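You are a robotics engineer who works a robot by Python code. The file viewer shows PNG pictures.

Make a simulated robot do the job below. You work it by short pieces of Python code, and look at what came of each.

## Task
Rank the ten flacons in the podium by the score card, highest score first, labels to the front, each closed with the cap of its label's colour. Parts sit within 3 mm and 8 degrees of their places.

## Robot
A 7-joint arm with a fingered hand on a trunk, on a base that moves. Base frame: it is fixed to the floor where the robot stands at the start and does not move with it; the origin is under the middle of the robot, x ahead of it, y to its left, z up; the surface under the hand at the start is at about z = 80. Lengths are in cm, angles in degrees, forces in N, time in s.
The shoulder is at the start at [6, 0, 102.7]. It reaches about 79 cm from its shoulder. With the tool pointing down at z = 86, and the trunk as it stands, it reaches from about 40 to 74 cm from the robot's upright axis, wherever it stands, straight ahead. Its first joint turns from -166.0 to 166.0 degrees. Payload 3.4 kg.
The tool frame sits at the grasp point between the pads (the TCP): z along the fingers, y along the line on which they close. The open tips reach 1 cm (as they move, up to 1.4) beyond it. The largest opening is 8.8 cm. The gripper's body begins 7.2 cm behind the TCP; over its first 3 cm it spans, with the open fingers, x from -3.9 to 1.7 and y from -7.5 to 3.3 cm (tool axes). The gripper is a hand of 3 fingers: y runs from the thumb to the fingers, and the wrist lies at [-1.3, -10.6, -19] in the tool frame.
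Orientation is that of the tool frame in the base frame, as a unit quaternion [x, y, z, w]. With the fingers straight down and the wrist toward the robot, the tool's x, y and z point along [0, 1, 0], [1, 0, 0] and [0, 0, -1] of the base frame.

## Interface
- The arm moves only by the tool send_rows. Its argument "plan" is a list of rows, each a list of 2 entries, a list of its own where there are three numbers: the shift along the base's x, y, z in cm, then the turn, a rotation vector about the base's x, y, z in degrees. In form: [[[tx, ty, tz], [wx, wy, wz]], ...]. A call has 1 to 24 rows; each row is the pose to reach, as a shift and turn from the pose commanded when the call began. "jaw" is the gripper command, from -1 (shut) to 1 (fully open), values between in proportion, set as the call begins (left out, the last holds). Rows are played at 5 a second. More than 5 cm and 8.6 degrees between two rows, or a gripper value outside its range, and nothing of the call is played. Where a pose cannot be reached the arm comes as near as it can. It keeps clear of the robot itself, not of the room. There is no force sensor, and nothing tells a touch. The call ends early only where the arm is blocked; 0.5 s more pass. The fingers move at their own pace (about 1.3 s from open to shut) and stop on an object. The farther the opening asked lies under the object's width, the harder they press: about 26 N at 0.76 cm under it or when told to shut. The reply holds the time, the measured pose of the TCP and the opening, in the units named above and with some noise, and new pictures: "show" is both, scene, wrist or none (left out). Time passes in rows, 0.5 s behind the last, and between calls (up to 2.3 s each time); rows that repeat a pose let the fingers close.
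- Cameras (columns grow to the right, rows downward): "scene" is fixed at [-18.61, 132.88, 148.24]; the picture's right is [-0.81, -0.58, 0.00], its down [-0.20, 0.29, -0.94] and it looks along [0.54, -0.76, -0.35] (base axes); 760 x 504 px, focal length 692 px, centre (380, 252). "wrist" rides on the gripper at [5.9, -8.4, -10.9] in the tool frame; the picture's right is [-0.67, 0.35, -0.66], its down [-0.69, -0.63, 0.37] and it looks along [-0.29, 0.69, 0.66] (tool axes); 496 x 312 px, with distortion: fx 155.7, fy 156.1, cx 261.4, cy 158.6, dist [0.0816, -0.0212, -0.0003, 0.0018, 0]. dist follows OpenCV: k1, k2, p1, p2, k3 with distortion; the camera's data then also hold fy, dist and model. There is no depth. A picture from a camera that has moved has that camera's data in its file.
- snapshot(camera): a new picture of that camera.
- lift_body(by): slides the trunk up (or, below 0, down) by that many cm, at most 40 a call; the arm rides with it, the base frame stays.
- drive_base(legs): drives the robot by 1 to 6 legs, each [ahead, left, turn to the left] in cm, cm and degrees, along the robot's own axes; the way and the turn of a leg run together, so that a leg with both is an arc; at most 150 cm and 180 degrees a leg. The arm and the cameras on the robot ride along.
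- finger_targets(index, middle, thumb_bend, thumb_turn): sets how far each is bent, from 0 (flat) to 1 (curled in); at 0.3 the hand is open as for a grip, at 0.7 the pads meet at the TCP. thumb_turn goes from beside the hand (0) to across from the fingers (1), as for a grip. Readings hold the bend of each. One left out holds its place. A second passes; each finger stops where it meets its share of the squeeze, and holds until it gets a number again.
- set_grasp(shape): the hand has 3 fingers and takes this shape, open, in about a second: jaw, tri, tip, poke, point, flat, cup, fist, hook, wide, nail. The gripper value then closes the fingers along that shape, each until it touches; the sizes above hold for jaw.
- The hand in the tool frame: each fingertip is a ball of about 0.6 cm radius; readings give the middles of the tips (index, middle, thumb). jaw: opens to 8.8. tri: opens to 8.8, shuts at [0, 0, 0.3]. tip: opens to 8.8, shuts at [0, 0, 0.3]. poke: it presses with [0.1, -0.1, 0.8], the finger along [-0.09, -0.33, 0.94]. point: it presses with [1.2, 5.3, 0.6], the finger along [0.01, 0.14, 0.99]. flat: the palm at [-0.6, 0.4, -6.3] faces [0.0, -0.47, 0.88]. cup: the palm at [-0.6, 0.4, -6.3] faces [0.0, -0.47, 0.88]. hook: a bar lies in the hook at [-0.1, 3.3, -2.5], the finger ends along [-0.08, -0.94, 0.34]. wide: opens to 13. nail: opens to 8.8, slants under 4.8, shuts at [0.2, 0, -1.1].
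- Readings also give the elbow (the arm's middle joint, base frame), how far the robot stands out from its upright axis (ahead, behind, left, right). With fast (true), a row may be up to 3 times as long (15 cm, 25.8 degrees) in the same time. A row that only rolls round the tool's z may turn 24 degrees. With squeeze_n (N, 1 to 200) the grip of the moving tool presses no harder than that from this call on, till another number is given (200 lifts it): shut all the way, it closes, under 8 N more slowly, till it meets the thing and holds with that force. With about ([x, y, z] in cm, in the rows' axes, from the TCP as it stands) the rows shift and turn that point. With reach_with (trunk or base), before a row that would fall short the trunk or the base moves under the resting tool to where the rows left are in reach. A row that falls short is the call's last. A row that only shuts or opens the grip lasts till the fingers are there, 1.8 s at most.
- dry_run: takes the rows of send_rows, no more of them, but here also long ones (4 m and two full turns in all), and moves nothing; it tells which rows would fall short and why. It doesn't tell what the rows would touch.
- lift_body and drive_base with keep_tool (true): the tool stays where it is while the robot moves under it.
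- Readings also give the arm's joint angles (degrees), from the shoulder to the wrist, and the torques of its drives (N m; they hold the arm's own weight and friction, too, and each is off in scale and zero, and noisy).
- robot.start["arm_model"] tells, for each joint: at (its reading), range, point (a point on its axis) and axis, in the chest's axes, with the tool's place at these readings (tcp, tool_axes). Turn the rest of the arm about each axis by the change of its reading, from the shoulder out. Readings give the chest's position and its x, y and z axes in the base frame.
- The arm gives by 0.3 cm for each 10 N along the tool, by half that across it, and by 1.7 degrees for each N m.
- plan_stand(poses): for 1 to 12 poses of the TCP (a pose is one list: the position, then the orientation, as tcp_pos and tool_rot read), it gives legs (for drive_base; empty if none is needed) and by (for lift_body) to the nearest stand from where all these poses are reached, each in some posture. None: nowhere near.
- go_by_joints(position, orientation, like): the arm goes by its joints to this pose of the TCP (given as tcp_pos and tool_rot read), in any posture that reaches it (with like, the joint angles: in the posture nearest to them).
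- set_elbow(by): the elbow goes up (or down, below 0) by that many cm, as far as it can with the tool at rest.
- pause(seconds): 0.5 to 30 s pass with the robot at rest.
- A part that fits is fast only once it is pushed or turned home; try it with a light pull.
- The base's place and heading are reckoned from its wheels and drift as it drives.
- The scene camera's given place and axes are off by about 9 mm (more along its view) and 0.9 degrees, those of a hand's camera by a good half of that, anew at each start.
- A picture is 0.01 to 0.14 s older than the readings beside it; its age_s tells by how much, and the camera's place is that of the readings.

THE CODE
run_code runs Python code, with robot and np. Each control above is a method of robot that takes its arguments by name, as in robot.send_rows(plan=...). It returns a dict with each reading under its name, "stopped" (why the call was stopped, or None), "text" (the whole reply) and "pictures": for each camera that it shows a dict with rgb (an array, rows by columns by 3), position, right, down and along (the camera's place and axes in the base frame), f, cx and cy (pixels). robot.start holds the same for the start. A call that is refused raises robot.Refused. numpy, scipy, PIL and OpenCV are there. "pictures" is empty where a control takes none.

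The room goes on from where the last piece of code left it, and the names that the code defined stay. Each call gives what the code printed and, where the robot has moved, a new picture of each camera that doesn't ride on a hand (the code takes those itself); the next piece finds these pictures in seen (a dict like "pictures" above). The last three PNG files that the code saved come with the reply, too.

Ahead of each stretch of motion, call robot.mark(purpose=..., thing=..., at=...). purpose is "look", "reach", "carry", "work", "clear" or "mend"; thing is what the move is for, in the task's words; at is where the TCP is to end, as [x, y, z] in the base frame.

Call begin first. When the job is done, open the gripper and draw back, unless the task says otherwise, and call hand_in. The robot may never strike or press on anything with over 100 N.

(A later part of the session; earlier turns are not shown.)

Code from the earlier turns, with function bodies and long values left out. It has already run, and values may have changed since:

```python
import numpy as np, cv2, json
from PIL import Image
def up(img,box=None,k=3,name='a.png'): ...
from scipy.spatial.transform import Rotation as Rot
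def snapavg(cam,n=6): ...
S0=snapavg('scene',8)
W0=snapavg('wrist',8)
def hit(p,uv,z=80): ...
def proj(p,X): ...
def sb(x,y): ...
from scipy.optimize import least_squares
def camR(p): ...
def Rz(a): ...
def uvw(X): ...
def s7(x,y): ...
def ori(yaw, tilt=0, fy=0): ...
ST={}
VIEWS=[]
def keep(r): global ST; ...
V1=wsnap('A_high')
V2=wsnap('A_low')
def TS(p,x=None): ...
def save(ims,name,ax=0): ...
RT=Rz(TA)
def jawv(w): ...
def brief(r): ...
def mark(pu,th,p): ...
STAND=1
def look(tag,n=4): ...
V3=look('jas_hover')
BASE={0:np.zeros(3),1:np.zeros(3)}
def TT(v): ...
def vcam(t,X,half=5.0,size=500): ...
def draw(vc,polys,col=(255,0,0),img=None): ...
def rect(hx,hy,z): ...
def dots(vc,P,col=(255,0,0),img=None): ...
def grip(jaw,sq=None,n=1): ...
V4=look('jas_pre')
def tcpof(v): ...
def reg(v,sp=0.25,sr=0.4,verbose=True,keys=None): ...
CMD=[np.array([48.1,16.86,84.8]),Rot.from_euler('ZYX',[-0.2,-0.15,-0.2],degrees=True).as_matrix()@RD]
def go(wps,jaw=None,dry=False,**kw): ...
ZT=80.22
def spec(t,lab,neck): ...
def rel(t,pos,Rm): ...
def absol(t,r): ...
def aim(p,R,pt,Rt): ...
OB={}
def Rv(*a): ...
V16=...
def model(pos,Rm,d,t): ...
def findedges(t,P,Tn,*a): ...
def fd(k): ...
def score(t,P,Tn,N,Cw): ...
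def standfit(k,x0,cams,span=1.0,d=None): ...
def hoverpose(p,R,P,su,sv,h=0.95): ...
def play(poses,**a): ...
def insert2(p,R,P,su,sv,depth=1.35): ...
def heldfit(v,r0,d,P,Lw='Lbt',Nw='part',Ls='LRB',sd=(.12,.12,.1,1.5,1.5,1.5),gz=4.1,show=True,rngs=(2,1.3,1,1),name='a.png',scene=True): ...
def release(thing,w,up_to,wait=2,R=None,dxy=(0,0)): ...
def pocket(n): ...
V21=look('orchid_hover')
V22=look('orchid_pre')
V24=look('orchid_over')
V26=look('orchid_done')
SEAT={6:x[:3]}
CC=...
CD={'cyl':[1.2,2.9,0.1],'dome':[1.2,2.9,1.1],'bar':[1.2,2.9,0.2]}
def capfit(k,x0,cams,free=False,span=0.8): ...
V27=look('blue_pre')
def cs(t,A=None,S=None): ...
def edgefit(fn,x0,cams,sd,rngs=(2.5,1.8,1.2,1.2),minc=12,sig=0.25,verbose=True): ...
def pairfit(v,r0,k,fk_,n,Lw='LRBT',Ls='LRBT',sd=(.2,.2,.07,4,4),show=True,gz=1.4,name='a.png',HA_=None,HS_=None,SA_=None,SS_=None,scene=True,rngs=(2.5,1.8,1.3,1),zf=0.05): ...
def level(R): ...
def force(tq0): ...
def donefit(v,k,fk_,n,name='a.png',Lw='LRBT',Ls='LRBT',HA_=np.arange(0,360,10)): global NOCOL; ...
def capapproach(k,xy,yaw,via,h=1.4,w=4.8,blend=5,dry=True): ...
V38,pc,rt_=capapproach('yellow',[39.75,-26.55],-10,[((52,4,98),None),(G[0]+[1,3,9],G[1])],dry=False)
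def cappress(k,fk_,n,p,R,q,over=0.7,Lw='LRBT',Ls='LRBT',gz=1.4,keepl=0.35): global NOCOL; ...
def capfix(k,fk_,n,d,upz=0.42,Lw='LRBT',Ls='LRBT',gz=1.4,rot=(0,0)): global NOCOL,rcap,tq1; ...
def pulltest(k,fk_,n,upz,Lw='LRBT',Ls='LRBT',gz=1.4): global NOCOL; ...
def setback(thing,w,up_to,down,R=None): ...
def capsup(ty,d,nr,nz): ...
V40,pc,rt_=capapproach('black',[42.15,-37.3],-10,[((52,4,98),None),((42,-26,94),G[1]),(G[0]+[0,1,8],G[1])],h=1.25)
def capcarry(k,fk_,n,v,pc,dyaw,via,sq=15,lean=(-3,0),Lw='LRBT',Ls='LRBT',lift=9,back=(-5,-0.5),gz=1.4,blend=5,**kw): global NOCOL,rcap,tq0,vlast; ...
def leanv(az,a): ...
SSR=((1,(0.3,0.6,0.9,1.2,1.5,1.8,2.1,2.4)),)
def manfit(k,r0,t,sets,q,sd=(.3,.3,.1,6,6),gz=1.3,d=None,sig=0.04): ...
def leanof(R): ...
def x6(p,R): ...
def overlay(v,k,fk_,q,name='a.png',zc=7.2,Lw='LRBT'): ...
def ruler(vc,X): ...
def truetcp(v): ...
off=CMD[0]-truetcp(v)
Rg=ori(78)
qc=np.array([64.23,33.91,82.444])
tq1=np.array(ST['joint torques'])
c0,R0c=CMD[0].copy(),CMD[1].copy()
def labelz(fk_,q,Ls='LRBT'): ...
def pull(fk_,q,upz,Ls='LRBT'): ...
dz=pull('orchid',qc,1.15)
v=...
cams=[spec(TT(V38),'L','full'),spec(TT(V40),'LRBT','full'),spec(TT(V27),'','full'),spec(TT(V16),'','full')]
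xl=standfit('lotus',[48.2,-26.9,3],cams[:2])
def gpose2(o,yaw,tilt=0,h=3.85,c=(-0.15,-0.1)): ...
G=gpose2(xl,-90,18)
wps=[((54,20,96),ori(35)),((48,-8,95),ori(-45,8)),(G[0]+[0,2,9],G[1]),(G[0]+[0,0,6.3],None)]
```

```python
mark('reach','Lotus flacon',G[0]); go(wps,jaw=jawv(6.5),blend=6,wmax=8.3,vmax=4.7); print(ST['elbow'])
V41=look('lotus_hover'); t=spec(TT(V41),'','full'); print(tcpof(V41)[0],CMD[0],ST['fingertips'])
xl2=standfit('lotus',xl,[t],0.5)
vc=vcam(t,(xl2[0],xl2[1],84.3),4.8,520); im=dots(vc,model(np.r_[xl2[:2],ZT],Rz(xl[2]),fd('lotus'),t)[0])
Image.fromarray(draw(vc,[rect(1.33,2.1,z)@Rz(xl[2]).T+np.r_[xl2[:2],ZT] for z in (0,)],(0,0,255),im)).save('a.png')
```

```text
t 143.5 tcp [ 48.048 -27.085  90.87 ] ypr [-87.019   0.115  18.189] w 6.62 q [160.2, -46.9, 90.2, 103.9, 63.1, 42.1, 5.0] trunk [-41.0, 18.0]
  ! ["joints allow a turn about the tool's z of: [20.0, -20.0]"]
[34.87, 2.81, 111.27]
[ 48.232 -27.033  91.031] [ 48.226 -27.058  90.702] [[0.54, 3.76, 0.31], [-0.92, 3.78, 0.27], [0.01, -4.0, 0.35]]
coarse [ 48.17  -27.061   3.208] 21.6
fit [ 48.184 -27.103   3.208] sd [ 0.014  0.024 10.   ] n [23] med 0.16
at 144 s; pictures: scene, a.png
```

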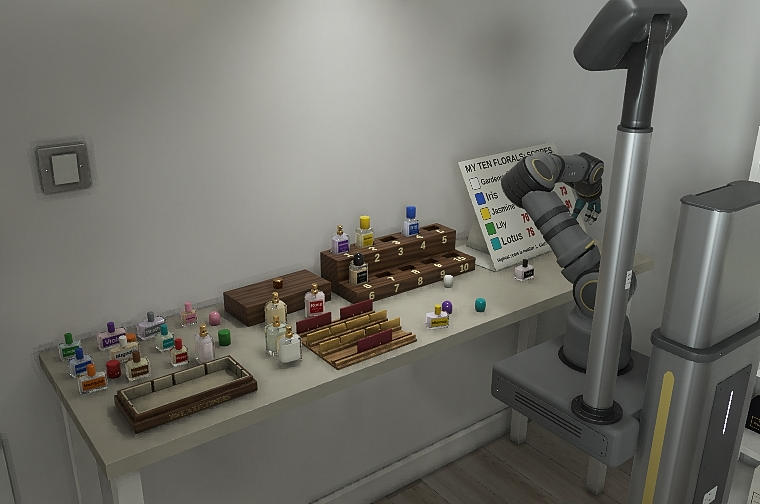

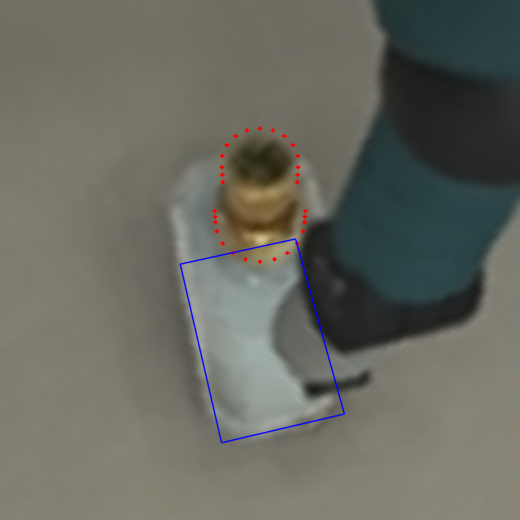

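```python
G=gpose2([48.19,-27.05,3.2],-90,18,h=3.7)
wps=[(G[0]+[0,0,3.5],G[1]),G]; go(wps,dry=True); go(wps,vmax=3,blend=2,vend=0.25)
V42=look('lotus_pre'); t=spec(TT(V42),'','part'); print(tcpof(V42)[0],CMD[0])
xl3=standfit('lotus',xl2,[t],0.4); pl=np.r_[xl3[:2],ZT]; Rl_=Rz(3.2); rl=rel(t,pl,Rl_)
print('rel tool',tcpof(V42)[1].T@(pl+[0,0,3.85]-tcpof(V42)[0]))
def boxview(t,p,R,k,size=480):
    vc=vcam(t,p+[0,0,3.8],4.8,size); return draw(vc,[rect(1.33,2.1,0)@R.T+p],(0,0,255),dots(vc,model(p,R,fd(k),t)[0]))
im0=boxview(t,pl,Rl_,'lotus')
grip(-1,14)
V43=look('lotus_grip'); t=spec(TT(V43),'','part')
save([im0,boxview(t,*absol(t,rl),'lotus')],'a.png',1)
```

```text
4 rows; every row is in reach
t 145.1 tcp [ 48.209 -27.328  84.14 ] ypr [-87.04   -0.011  18.091] w 6.62 q [164.0, -49.5, 99.6, 108.9, 74.2, 33.5, -3.7] trunk [-41.0, 18.0]
  ! ["joints allow a turn about the tool's z of: [20.0, -10.0]"]
[ 48.265 -27.221  84.26 ] [ 48.245 -27.147  84.252]
coarse [ 48.184 -27.003   3.208] 28.4
fit [ 48.144 -27.002   3.208] sd [ 0.013  0.02  10.   ] n [16] med 0.18
rel tool [-0.163 -0.226  0.148]
t 147.0 tcp [ 48.209 -27.296  84.11 ] ypr [-87.04   -0.011  18.091] w 3.59 q [164.0, -49.5, 99.6, 109.0, 74.2, 33.5, -3.7] trunk [-41.0, 18.0]
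  ! ["joints allow a turn about the tool's z of: [20.0, -10.0]"]
  tips [[0.49, 2.21, 0.29], [-0.88, 2.16, 0.32], [-0.05, -2.78, 0.26]] bend [0.56, 0.56, 0.54, 1.0]
at 147 s; pictures: scene, a.png
```

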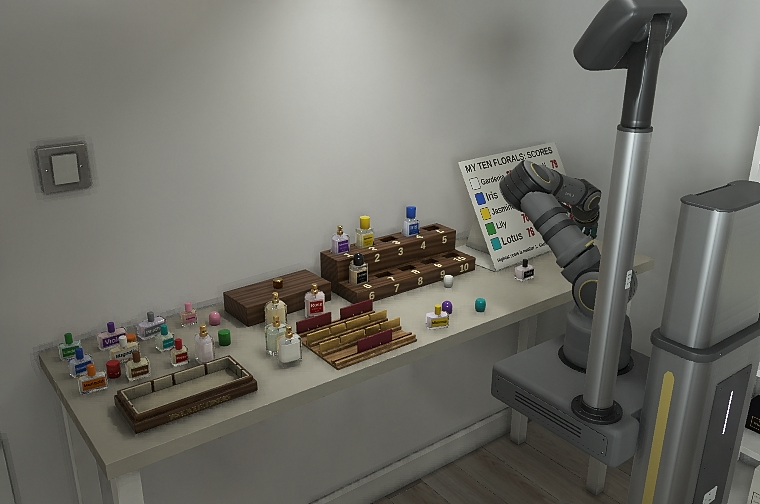

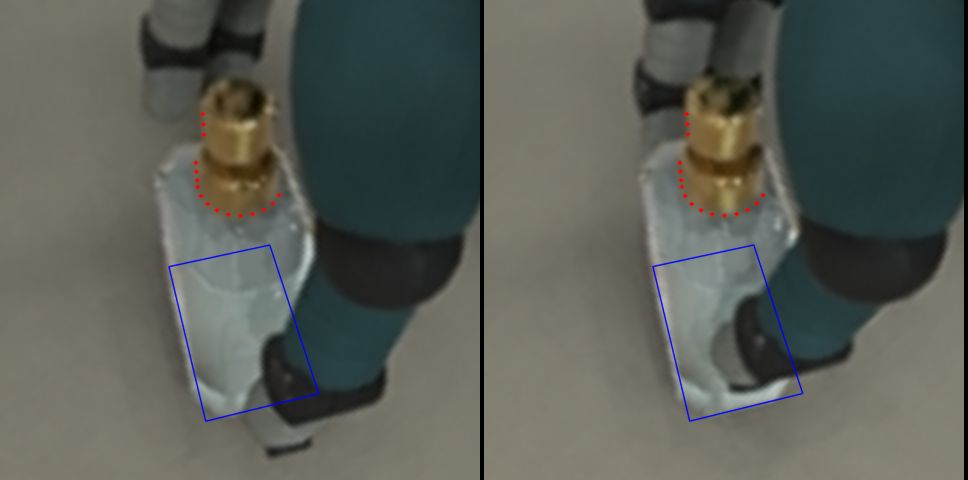

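```python
t=spec(TT(V43),'','full'); xl3=standfit('lotus',xl3,[t],0.2); pl=np.r_[xl3[:2],ZT]; rl=rel(t,pl,Rl_)
P8=pocket(8); h=hoverpose(pl+CMD[0]-tcpof(V43)[0],Rl_,P8,-1,-1)
wps=[(CMD[0]+[0,0,8],None),((50,-2,93),None),(h[0]+[-5,-4,3],h[1]),(h[0]+[0,0,1.8],None),h]
go(wps,dry=True); mark('carry','Lotus flacon',P8+[0,0,2.6]); go(wps,blend=5); print(ST['elbow'],ST['fingertips'])
V44=look('lotus_over'); reg(V44)
p,R=heldfit(V44,rl,fd('lotus'),P8,Lw='',Nw='full',Ls='LRBT',sd=(.1,.1,.08,1,1,1)); print(CMD[0],tcpof(V44)[0])
up(V44['rgb'],None,2,'b.png')
```

```text
coarse [ 48.144 -27.002   3.208] 22.2
fit [ 48.125 -26.991   3.208] sd [ 0.012  0.023 10.   ] n [19] med 0.18
16 rows; every row is in reach
t 150.8 tcp [64.052 18.864 88.75 ] ypr [-90.033   3.919  25.019] w 3.48 q [106.6, -69.7, 87.6, 85.9, 39.9, 66.0, 91.3] trunk [-41.0, 18.0]
  ! ["joints allow a turn about the tool's z of: [90.0, -90.0]"]
[32.57, 23.74, 102.79] [[0.53, 2.07, 0.3], [-0.98, 2.11, 0.28], [0.16, -2.78, 0.33]]
lotus_over jit [ 0.08   0.254  0.017 -0.201 -0.046 -0.206] sd [0.085 0.029 0.045 0.119 0.381 0.07 ] ['t2', 't3', 't4', 't5'] rms 0.75
fit [ 0.068  0.058  0.03   0.705  0.017 -0.029 -0.059 -0.001] sd [0.032 0.043 0.043 0.692 0.64  0.888 0.041 0.034] n [17, 35] med 0.14
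foot [0.207 0.353 1.059] rot [ 4.341 -6.956 -0.202]
[63.962 18.847 88.712] [63.939 18.808 88.748]
at 151 s; pictures: scene, a.png, b.png
```

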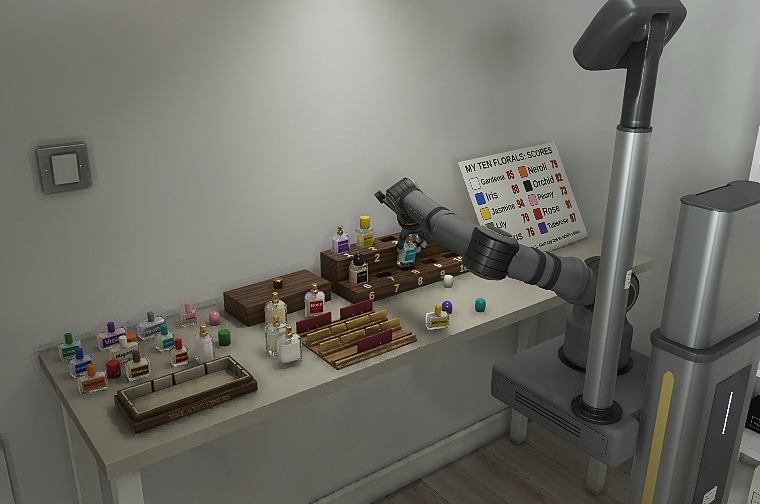

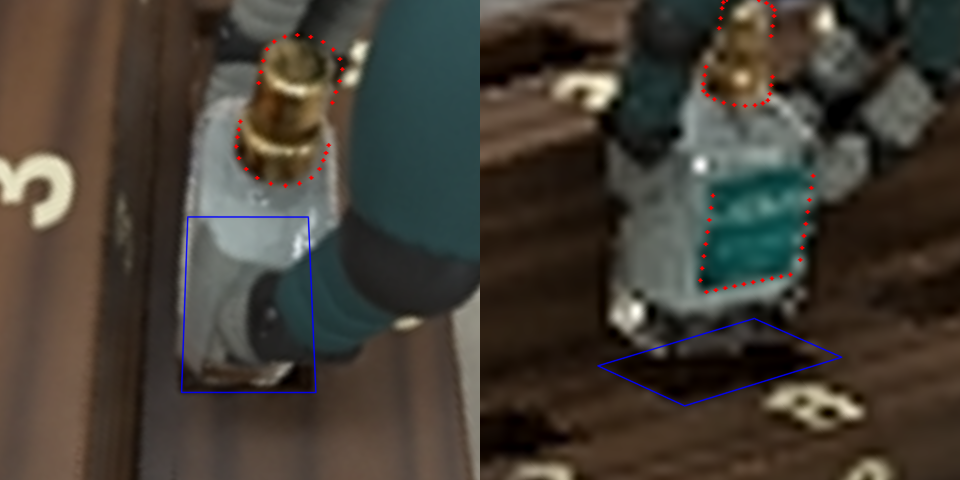

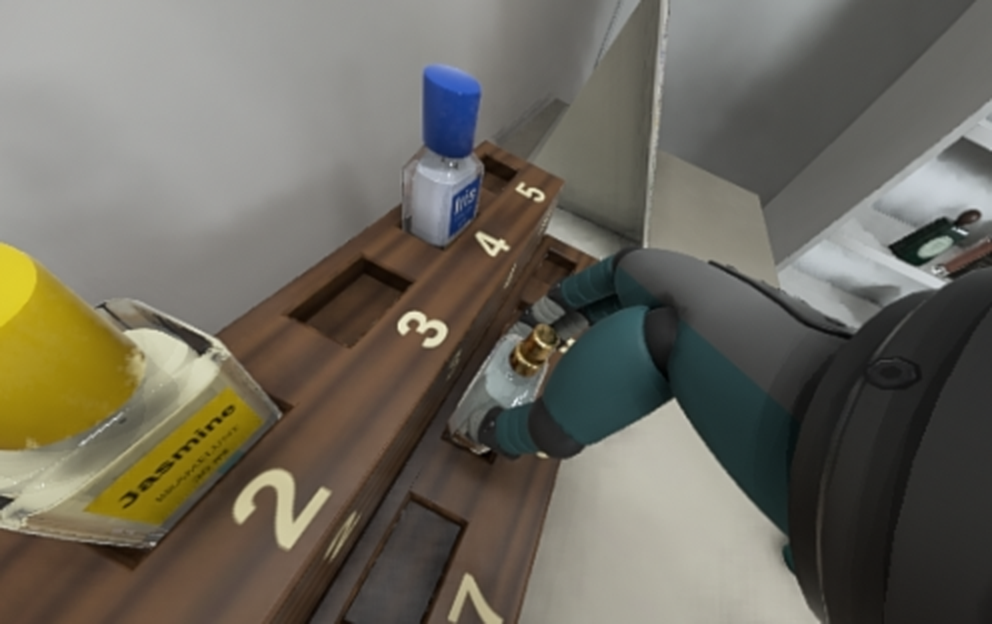

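```python
rl=rel(TT(V44),p,R); tq0=np.array(ST['joint torques'])
insert2(p,R,P8-[0.02,0,0],-1,-1)
V45=look('lotus_in'); reg(V45); print(ST['fingertips'],force(tq0),ST['elbow'])
p,R=heldfit(V45,rl,fd('lotus'),P8,Lw='',Nw='full',Ls='LRBT',sd=(.15,.15,.2,2,2,1))
```

```text
t 153.1 tcp [64.152 18.812 86.36 ] ypr [-89.919  -0.373  18.105] w 3.48 q [111.5, -70.0, 93.2, 78.9, 33.8, 70.1, 92.4] trunk [-41.0, 18.0]
  ! ["joints allow a turn about the tool's z of: [80.0, -90.0]"]
lotus_in jit [ 0.028  0.166 -0.031 -0.072 -0.01  -0.014] sd [0.066 0.024 0.041 0.142 0.386 0.081] ['t2', 't3', 't4', 't5'] rms 1.22
[[0.53, 2.07, 0.3], [-0.98, 2.11, 0.28], [0.16, -2.78, 0.33]] [-0.715  0.344  2.698] [34.06, 22.2, 102.62]
fit [-0.026  0.076 -0.017  0.578  0.189  0.449 -0.023 -0.006] sd [0.035 0.057 0.047 0.871 0.72  0.855 0.044 0.037] n [17, 36] med 0.14
foot [-0.146  0.142 -1.326] rot [0.837 0.113 0.714]
at 153 s; pictures: scene, a.png
```

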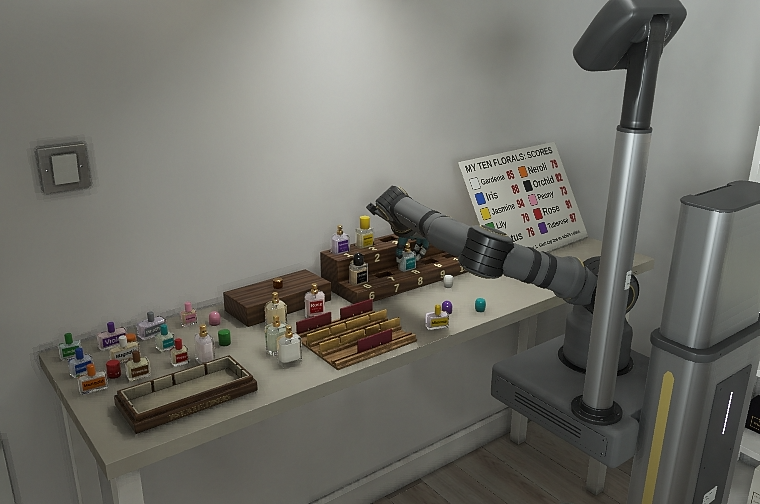

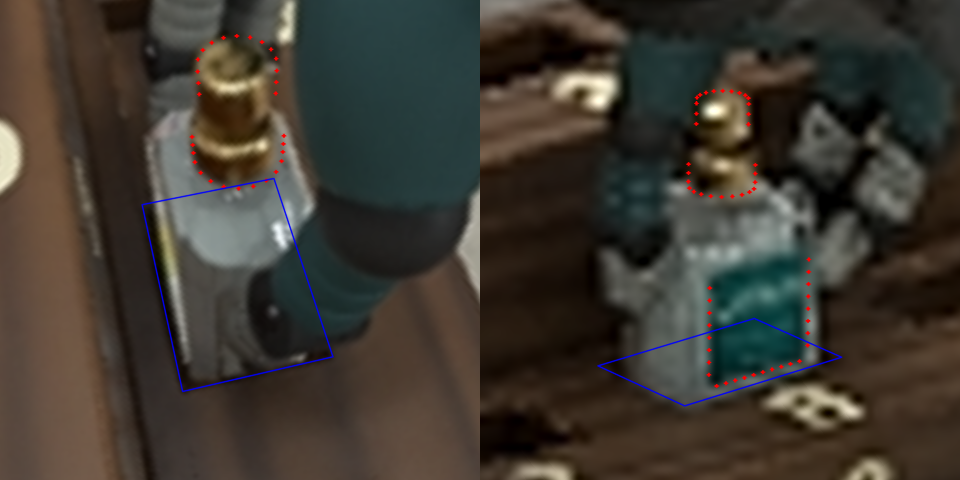

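```python
release('Lotus flacon',6.2,92.3,R=ori(-85,12))
V46=look('lotus_done'); reg(V46); S=snapavg('scene',6); ts=spec(TS(S),'LRBT','full'); t=spec(TT(V46),'','full')
x=edgefit(lambda x,c: model(np.r_[x[:2],P8[2]-1.35],Rz(x[2]),fd('lotus'),c),np.r_[P8[:2],0],[t,ts],[.2,.2,2],minc=6); print(x[:2]-P8[:2]); SEAT[8]=np.r_[x[:2],P8[2]-1.35]
def cpose(xy,yaw,h=1.4,c=(-0.06,-0.1)):
    R=ori(yaw); return np.r_[xy[:2],ZT+h+0.3-ZOFF]-R@[c[0],c[1],0],R
ZOFF=0.05
x=capfit('teal',[40.9,16.5],[TT(V1),TT(V2),TT(V3),TT(V4)],span=0.2)
G=cpose(x,-75)
V47,pc,rt_=capapproach('teal',x,-75,[((52,18,92),ori(-78,4)),(G[0]+[1,0,8],G[1])],h=1.35)
```

```text
t 155.9 tcp [64.029 18.836 92.17 ] ypr [-85.319  -1.067  12.138] w 6.25 q [116.4, -64.3, 91.8, 68.8, 29.7, 79.7, 83.8] trunk [-41.0, 18.0]
  ! ["joints allow a turn about the tool's z of: [30.0, -190.0]"]
lotus_done jit [ 0.049  0.137 -0.036  0.028  0.199 -0.054] sd [0.043 0.032 0.046 0.131 0.158 0.053] ['t2', 't3', 't4', 't9', 't5'] rms 0.4
fit [64.161 19.35   1.766] sd [0.017 0.018 0.939] n [17, 62] med 0.14
[-0.063  0.12 ]
coarse [40.9 16.5] 147.9
fit [40.895 16.521] sd [0.005 0.006] n [35, 32, 36, 36] med 0.21
9 rows; every row is in reach
t 158.9 tcp [40.949 16.549 81.88 ] ypr [-75.135  -0.226   0.12 ] w 4.67 q [58.3, -24.9, 87.1, 133.2, -13.5, 57.2, 110.2] trunk [-41.0, 18.0]
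  ! ["joints allow a turn about the tool's z of: [140.0, -30.0]"]
[16.62, 16.63, 117.12]
coarse [40.895 16.421] 31.9
fit [40.93  16.366] sd [0.015 0.016] n [29] med 0.25
coarse [40.93  16.366] 29.7
fit [40.848 16.492] sd [0.016 0.021] n [27] med 0.23
rel tool [-0.023 -0.054  1.707]
at 159 s; pictures: scene, a.png
```

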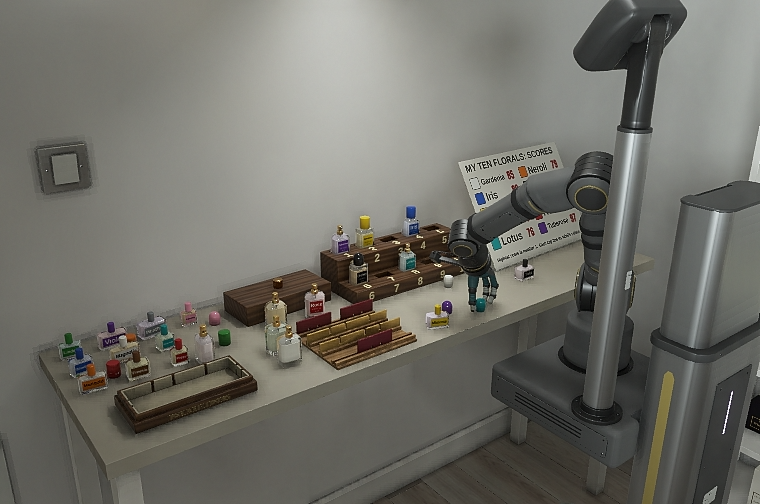

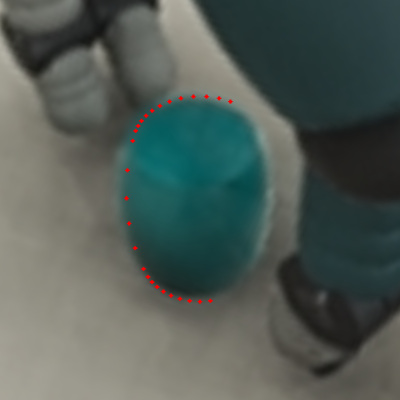

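```python
CD['bar']=[1.2,2.72,0.2,0.12]
x=capfit('teal',pc[:2],[cs(TT(V47),np.r_[np.arange(60,330,8)])],span=0); pc=np.r_[x,ZT]; print(tcpof(V47)[1].T@(pc-tcpof(V47)[0]))
p,R,q=capcarry('teal','lotus',8,V47,pc,0,[((54,18,93),None)],sq=11,lean=leanv(90,3),lift=9,back=(-3,0),gz=1.35,Lw='',SA_=np.r_[np.arange(240,420,10)],SS_=SSR)
```

```text
coarse [40.848 16.492] 30.7
fit [40.87  16.398] sd [0.013 0.017] n [32] med 0.21
[-0.026  0.042  1.707]
t 160.8 tcp [40.939 16.546 81.87 ] ypr [-75.135  -0.112   0.117] w 1.99 q [58.2, -24.9, 87.1, 133.2, -13.5, 57.1, 110.2] trunk [-41.0, 18.0]
  ! ["joints allow a turn about the tool's z of: [140.0, -30.0]"]
  tips [[0.52, 1.28, 0.33], [-0.99, 1.24, 0.27], [-0.06, -1.79, 0.15]] bend [0.64, 0.64, 0.58, 1.0]
fit [-0.104  0.204 -0.013 -2.273  0.557  0.     0.   ] sd [0.016 0.032 0.029 1.305 1.084 0.06  0.05 ] n [27] med 0.1
at grip [-0.127  0.163 -0.018] [-2.237  0.566]
10 rows; every row is in reach
t 163.4 tcp [64.269 19.373 92.4  ] ypr [-75.253  -0.905   0.48 ] w 1.89 q [128.6, -51.3, 119.7, 57.9, 5.3, 83.4, 81.8] trunk [-41.0, 18.0]
  ! ["joints allow a turn about the tool's z of: [20.0, -150.0]"]
[35.49, 15.08, 108.74] [[0.52, 1.28, 0.33], [-0.99, 1.24, 0.27], [-0.04, -1.7, 0.14]]
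teal_over jit [ 0.048  0.191 -0.006 -0.058 -0.032 -0.031] sd [0.094 0.037 0.08  0.189 0.374 0.063] ['t2', 't3', 't4', 't5'] rms 1.35
fit [ 0.042  0.066  0.016  0.738  1.517 -0.151  0.005 -0.098 -0.137  0.022  1.181] sd [0.016 0.037 0.035 1.427 1.053 0.032 0.033 0.019 0.032 0.037 0.916] n [38, 69] med 0.14
cap-neck [0.118 0.352 8.351] lean [-2.273  1.544] flacon-pocket [-0.161 -0.017 -1.328]
at 163 s; pictures: scene, a.png
```

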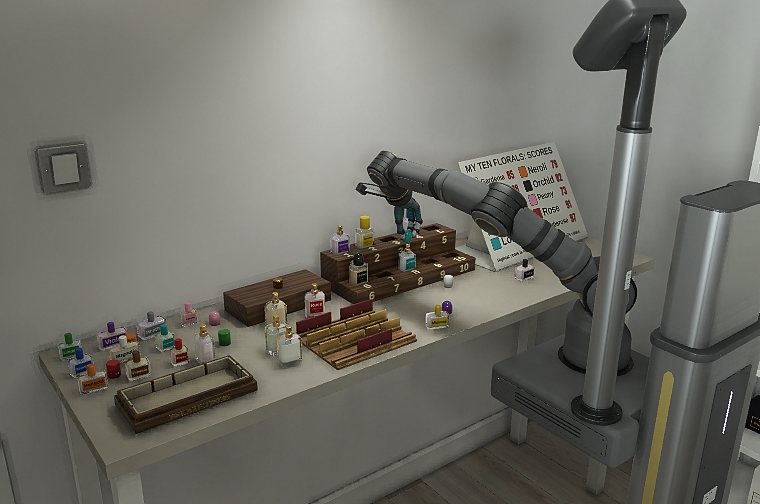

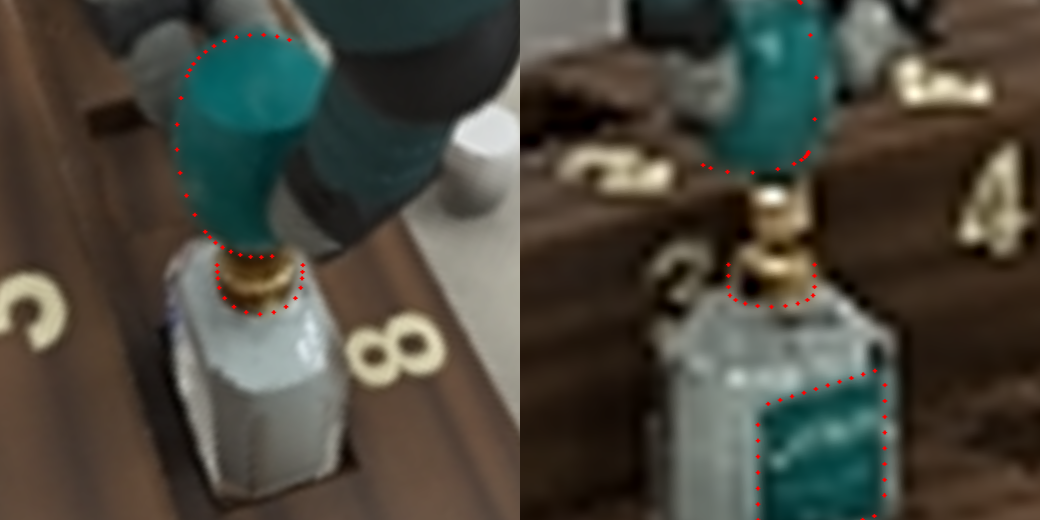

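```python
def edgefit(fn,x0,cams,sd,rngs=(2.5,1.8,1.2,1.2),minc=12,sig=0.25,verbose=True):
    x=np.array(x0,float); x0=x.copy(); sd=np.array(sd,float)
    for it,rng in enumerate(rngs):
        E=[findedges(t,*fn(x,t),rng,minc) for t in cams]; c=max(1.0,(rng/1.1)**2*1.3)
        def f(y):
            r=np.concatenate([(((np.atleast_2d(proj(t,fn(y,t)[0]))-e[0])*e[1]).sum(1)/sig)[e[2]] for t,e in zip(cams,E)])
            r=np.sign(r)*c*np.sqrt(np.log1p((r/c)**2))*0.7
            return np.r_[r,(y-x0)/sd]
        s=least_squares(f,x,x_scale=sd); x=s.x
    sdv=np.sqrt(np.diag(np.linalg.inv(s.jac.T@s.jac)))
    if verbose: print('fit',x,'sd',sdv,'n',[int(e[2].sum()) for e in E],'med',round(float(np.median(np.abs(s.fun[:-len(x)])))*sig/0.7,2))
    return x
CC['teal']=(1,-.5,-.5)
vo=vlast[0]; r0=rel(TT(V47),pc,np.eye(3)); NOCOL=0
p,R,q=pairfit(vo,r0,'teal','lotus',8,Lw='',sd=(.2,.2,.06,2,2),gz=1.35,SA_=np.r_[np.arange(240,420,6)],SS_=SSR)
```

```text
fit [-0.072  0.165 -0.032 -2.935  0.992 -0.137 -0.007 -0.1   -0.131  0.018  1.004] sd [0.015 0.035 0.036 1.121 0.943 0.032 0.032 0.02  0.032 0.037 0.912] n [38, 81] med 0.12
cap-neck [0.134 0.208 8.326] lean [-3.675  0.447] flacon-pocket [-0.163 -0.012 -1.332]
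at 163 s; pictures: a.png
```

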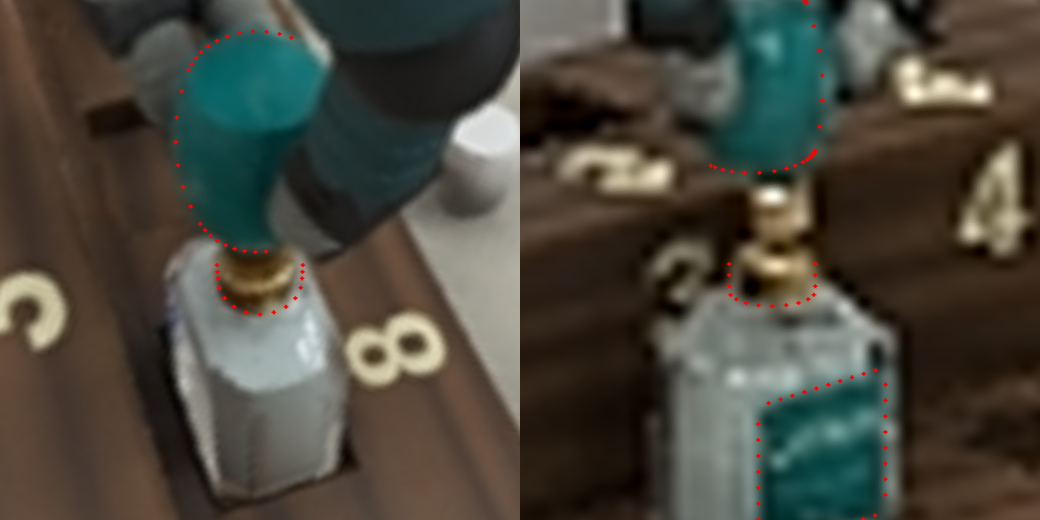

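```python
def capon2(k,fk_,p,R,q,d,lean=None,Lw='LRBT'):
    global tq1
    d=np.array(d,float); d/=np.linalg.norm(d); Rt=R if lean is None else Rv(-d[1]*lean,d[0]*lean,0)@level(R); z0=p[2]-q[2]
    play([aim(p,R,q+np.r_[d*o,h],Rt) for o,h in ((0.03,z0-0.2),(0.04,7.65),(0.06,7.05),(0.07,6.76),(0.04,6.62),(-0.05,6.54),(-0.12,6.46),(-0.09,6.32),(-0.04,6.08))])
    v=look(k+'_on',6); reg(v,verbose=False); F=force(tq0); print(ST['fingertips'],'F',F); tq1=np.array(ST['joint torques'])
    pp,RR=overlay(v,k,fk_,q,Lw=Lw); return pp,RR,F
p=q+[0.13,0.16,8.33]; rcap=rel(TT(vo),p,R)
pp,RR,F=capon2('teal','lotus',p,R,q,(0,1),lean=5.5,Lw='')
```

```text
t 165.5 tcp [64.068 19.079 90.46 ] ypr [-74.922  -2.971   0.522] w 1.77 q [126.4, -51.6, 120.6, 62.6, 2.9, 79.2, 84.0] trunk [-41.0, 18.0]
  ! ["joints allow a turn about the tool's z of: [20.0, -160.0]"]
[[0.52, 1.28, 0.33], [-0.92, 1.18, 0.36], [0.0, -1.83, 0.26]] F [-1.659  1.526  5.768]
cap if rigid [-0.005 -0.059  6.363]
at 166 s; pictures: scene, a.png
```

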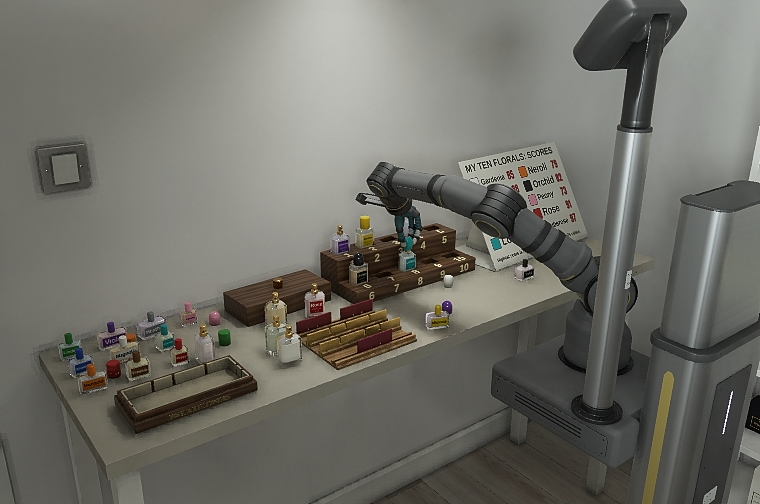

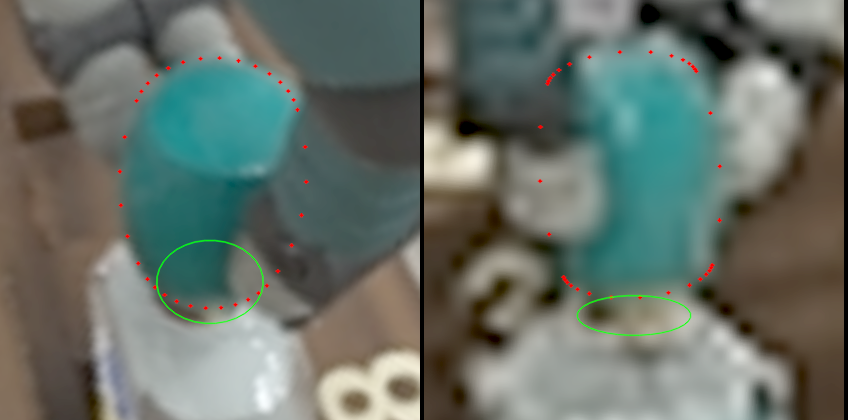

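```python
mark('work','teal cap',CMD[0]-[0,0,1.0])
c0,R0c=CMD[0].copy(),CMD[1].copy()
play([(c0,R0c),(c0-[0,0,0.1],R0c),(c0-[0,0,0.2],R0c)],jaw=-1,squeeze_n=1)
v=look('teal_slack',6); reg(v,verbose=False); F=force(tq0); print(ST['fingertips'],'F',F)
pp,RR=overlay(v,'teal','lotus',q,Lw='')
```

```text
t 166.5 tcp [64.267 19.047 90.11 ] ypr [-74.916  -2.976   0.292] w 1.81 q [126.3, -51.9, 120.7, 62.9, 3.1, 78.9, 84.3] trunk [-41.0, 18.0]
  ! ["joints allow a turn about the tool's z of: [20.0, -160.0]"]
[[0.48, 1.44, 0.39], [-0.96, 1.3, 0.33], [0.0, -1.92, 0.34]] F [ 0.864 -0.327 -0.074]
cap if rigid [ 0.04  -0.006  5.95 ]
at 166 s; pictures: scene, a.png
```

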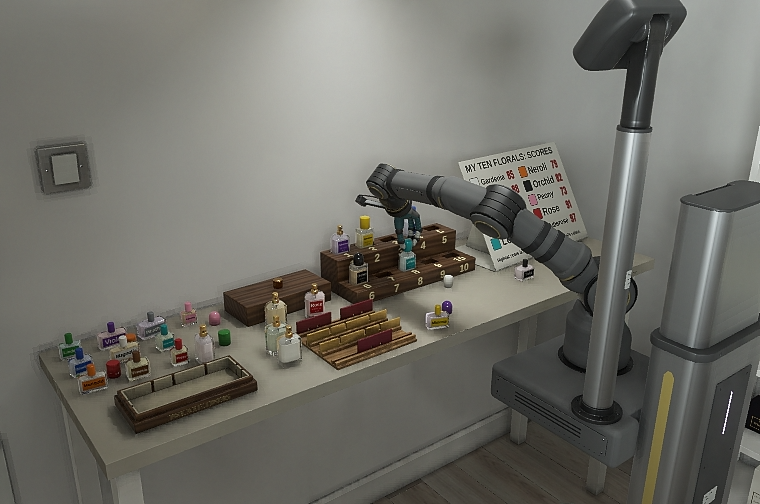

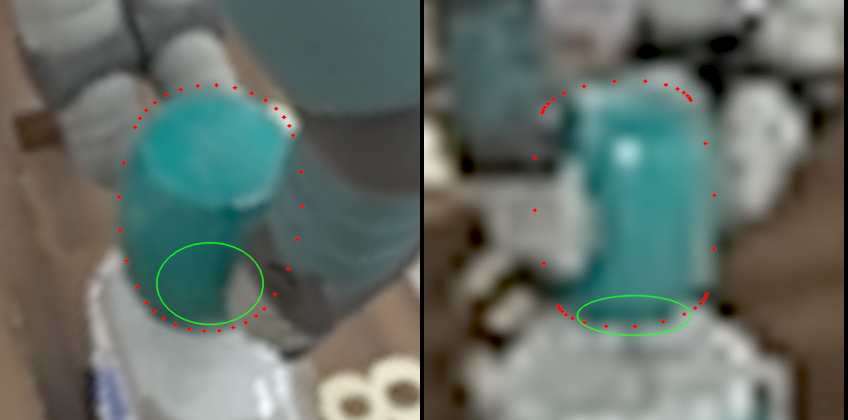

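```python
def press2(k,fk_,pp,RR,q,Lw='LRBT',over=0.85,keepl=0.2,sq=15):
    l=x6(pp,RR)[3:5]; Rl=Rv(l[0]*keepl,l[1]*keepl,0)@level(RR); qa=np.r_[(pp[:2]+q[:2])/2,q[2]]; z=pp[2]-q[2]
    W=[aim(pp,RR,qa+[0,0,h],Rl) for h in (max(z-0.1,5.8),5.72,5.5,5.2,5.75-over)]
    mark('work',k+' cap',W[-1][0]); play(W,jaw=-1,squeeze_n=sq)
    v=look(k+'_press',6); reg(v,verbose=False); F=force(tq0); print(ST['fingertips'],'F',F)
    overlay(v,k,fk_,q,Lw=Lw,name='b.png'); return F
F=press2('teal','lotus',pp,RR,q,Lw='')
dz=pull('lotus',q,1.2)
```

```text
t 167.8 tcp [64.12  18.948 89.61 ] ypr [-74.881   1.417   2.033] w 1.7 q [126.8, -49.7, 121.3, 66.0, 5.8, 76.0, 83.3] trunk [-41.0, 18.0]
  ! ["joints allow a turn about the tool's z of: [30.0, -70.0]"]
[[0.45, 1.3, 0.33], [-0.92, 1.06, 0.3], [0.14, -1.81, 0.16]] F [ 2.434  1.328 16.312]
cap if rigid [ 0.004 -0.072  5.493]
t 169.0 tcp [64.195 19.077 90.14 ] ypr [-74.771   1.409   1.691] w 1.54 q [127.0, -49.5, 120.9, 65.1, 6.0, 77.2, 82.8] trunk [-41.0, 18.0]
  ! ["joints allow a turn about the tool's z of: [30.0, -150.0]"]
flacon rose by 0.19
at 169 s; pictures: scene, b.png
```

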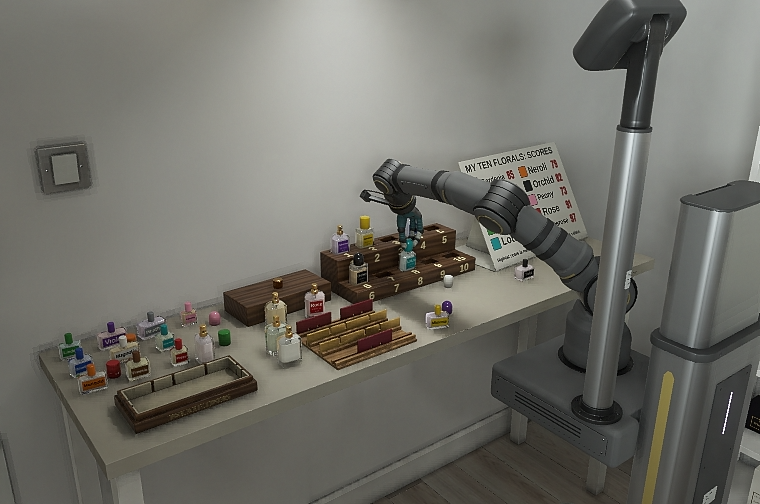

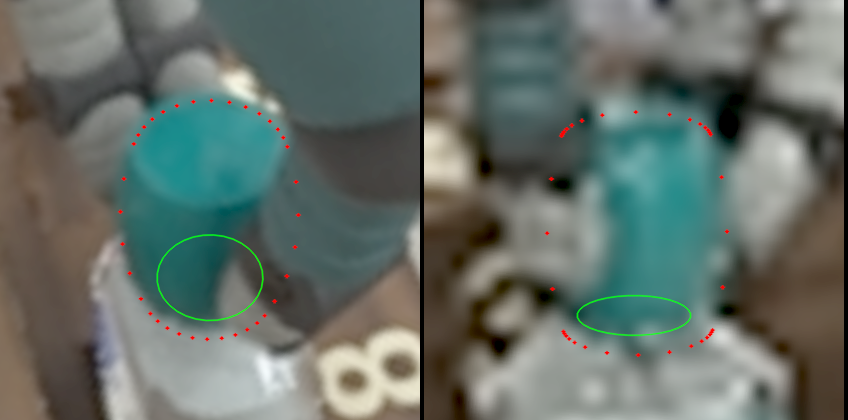

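```python
setback('teal cap',4.3,93.2,dz+0.15,R=ori(-75))
v=look('teal_done'); reg(v,verbose=False)
byt={w['tag']:w for w in VIEWS}
ts=TS(S0)
tops={'rose':sb(507,447),'neroli':sb(272,499),'lily':sb(280,642),'gard':sb(353,699),'peony':s7(1212,254)}
cands=[W0,V21,V22,V24,V26,byt['black_over2'],byt['black_done']]
rows=[]
for k,pk in tops.items():
    X=hit(ts,pk,ZT+7.7); OB[k]=np.r_[X[:2],OB[k][2] if k in OB else 0]; print(k,X)
    rows.append(np.hstack([vcam(t,(X[0],X[1],84.2),5,220)['rgb'] for t in [ts]+[TT(w) for w in (W0,V22,V24,V26,byt['black_done'])]]))
save(rows,'a.png')
```

```text
t 169.6 tcp [64.111 19.008 89.86 ] ypr [-74.885   1.41    1.689] w 1.54 q [126.9, -49.7, 120.9, 65.2, 6.1, 77.0, 83.0] trunk [-41.0, 18.0]
  ! ["joints allow a turn about the tool's z of: [30.0, -160.0]"]
t 172.1 tcp [64.203 18.985 93.09 ] ypr [-74.906   0.119   0.227] w 4.25 q [129.3, -50.3, 119.9, 57.5, 5.7, 84.1, 80.4] trunk [-41.0, 18.0]
  ! ["joints allow a turn about the tool's z of: [20.0, -150.0]"]
rose [60.684 48.373 87.92 ]
neroli [61.698 57.55  87.92 ]
lily [51.314 62.999 87.92 ]
gard [46.249 63.165 87.92 ]
peony [56.183 76.295 87.92 ]
at 172 s; pictures: scene, a.png
```

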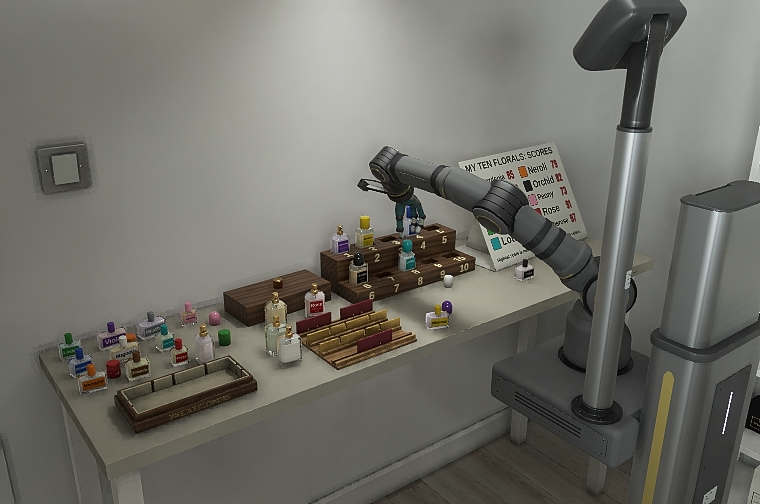

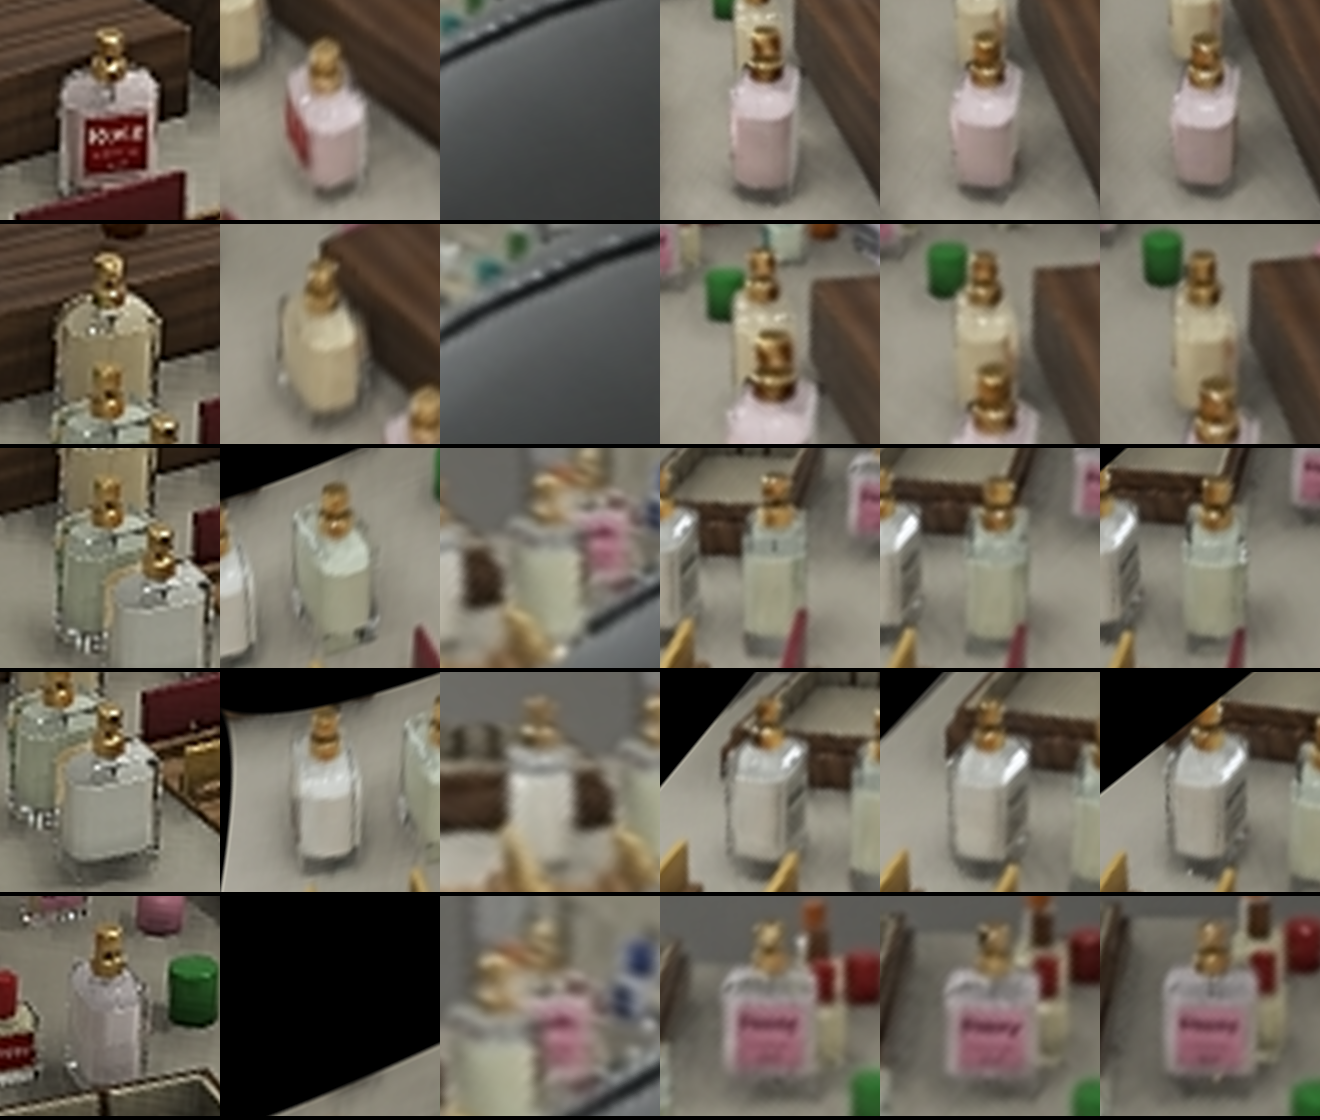

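```python
def toTab(p,R,stand):
    b=BASE[stand]; return Rz(b[2])@(RT.T@np.array(p)-[60,20,0])+[60+b[0],20+b[1],0],Rz(b[2])@RT.T@R
def cur(): return toTab(ST['tcp_pos'],Rot.from_quat(ST['tool_rot']).as_matrix(),STAND)
_tcpof=tcpof
def tcpof(v):
    p,R=_tcpof(v); return toTab(RT@p,RT@R,v['stand'])
def torows(ps,Rs,p0,R0):
    M=RT@Rz(-BASE[STAND][2])
    return [[(M@(p-p0)).tolist(),np.degrees(M@Rot.from_matrix(R@R0.T).as_rotvec()).tolist()] for p,R in zip(ps,Rs)]
print(uvw(ST['robot x, y, heading'][:2]+[0]),ST['robot x, y, heading'],CMD[0],cur()[0])
mark('reach','Neroli flacon',(61.7,57.5,84.3))
r=keep(robot.lift_body(by=7)); brief(r); CMD[0]=CMD[0]+[0,0,7]
v=look('A_raised'); reg(v); print(truetcp(v),CMD[0])
r=keep(robot.drive_base(legs=[[4.0,26.0,0]])); brief(r); print(uvw(ST['robot x, y, heading'][:2]+[0]),ST['robot x, y, heading'],ST['chest axes'])
STAND=2; BASE[2]=np.zeros(3)
V50=look('B_first',8); up(V50['rgb'],None,3,'a.png')
reg(V50,sp=1.0,sr=0.8)
```

```text
[ 7.289 10.036  0.   ] [9.97, 7.38, -17.5] [64.119 18.984 93.2  ] [64.203 18.985 93.09 ]
t 173.4 tcp [ 64.31   18.977 100.07 ] ypr [-75.02    0.12    0.227] w 4.25 q [130.0, -49.6, 121.8, 57.4, 4.0, 84.1, 81.1] trunk [-48.0, 11.0]
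A_raised jit [ 0.089  0.094 -0.057 -0.098  0.258 -0.076] sd [0.06  0.038 0.04  0.092 0.144 0.055] ['t2', 't7', 't3', 't4', 't9', 't5', 't10'] rms 0.58
[ 64.309  19.076 100.106] [ 64.119  18.984 100.2  ]
t 175.6 tcp [ 67.947  45.686 100.07 ] ypr [-74.333   0.115  -0.002] w 4.25 q [130.1, -49.6, 121.8, 57.1, 4.0, 84.3, 81.1] trunk [-47.9, 11.1]
[12.006 35.881  0.   ] [22.24, 30.61, -16.7] [[0.9573, -0.2892, 0.0], [0.2892, 0.9573, -0.0011], [0.0003, 0.0011, 1.0]]
B_first jit [ 0.112 -0.131  0.039 -0.061 -0.027 -0.465] sd [0.315 0.25  0.686 0.548 0.764 0.116] ['t1', 't5'] rms 0.03
at 176 s; pictures: scene, a.png
```

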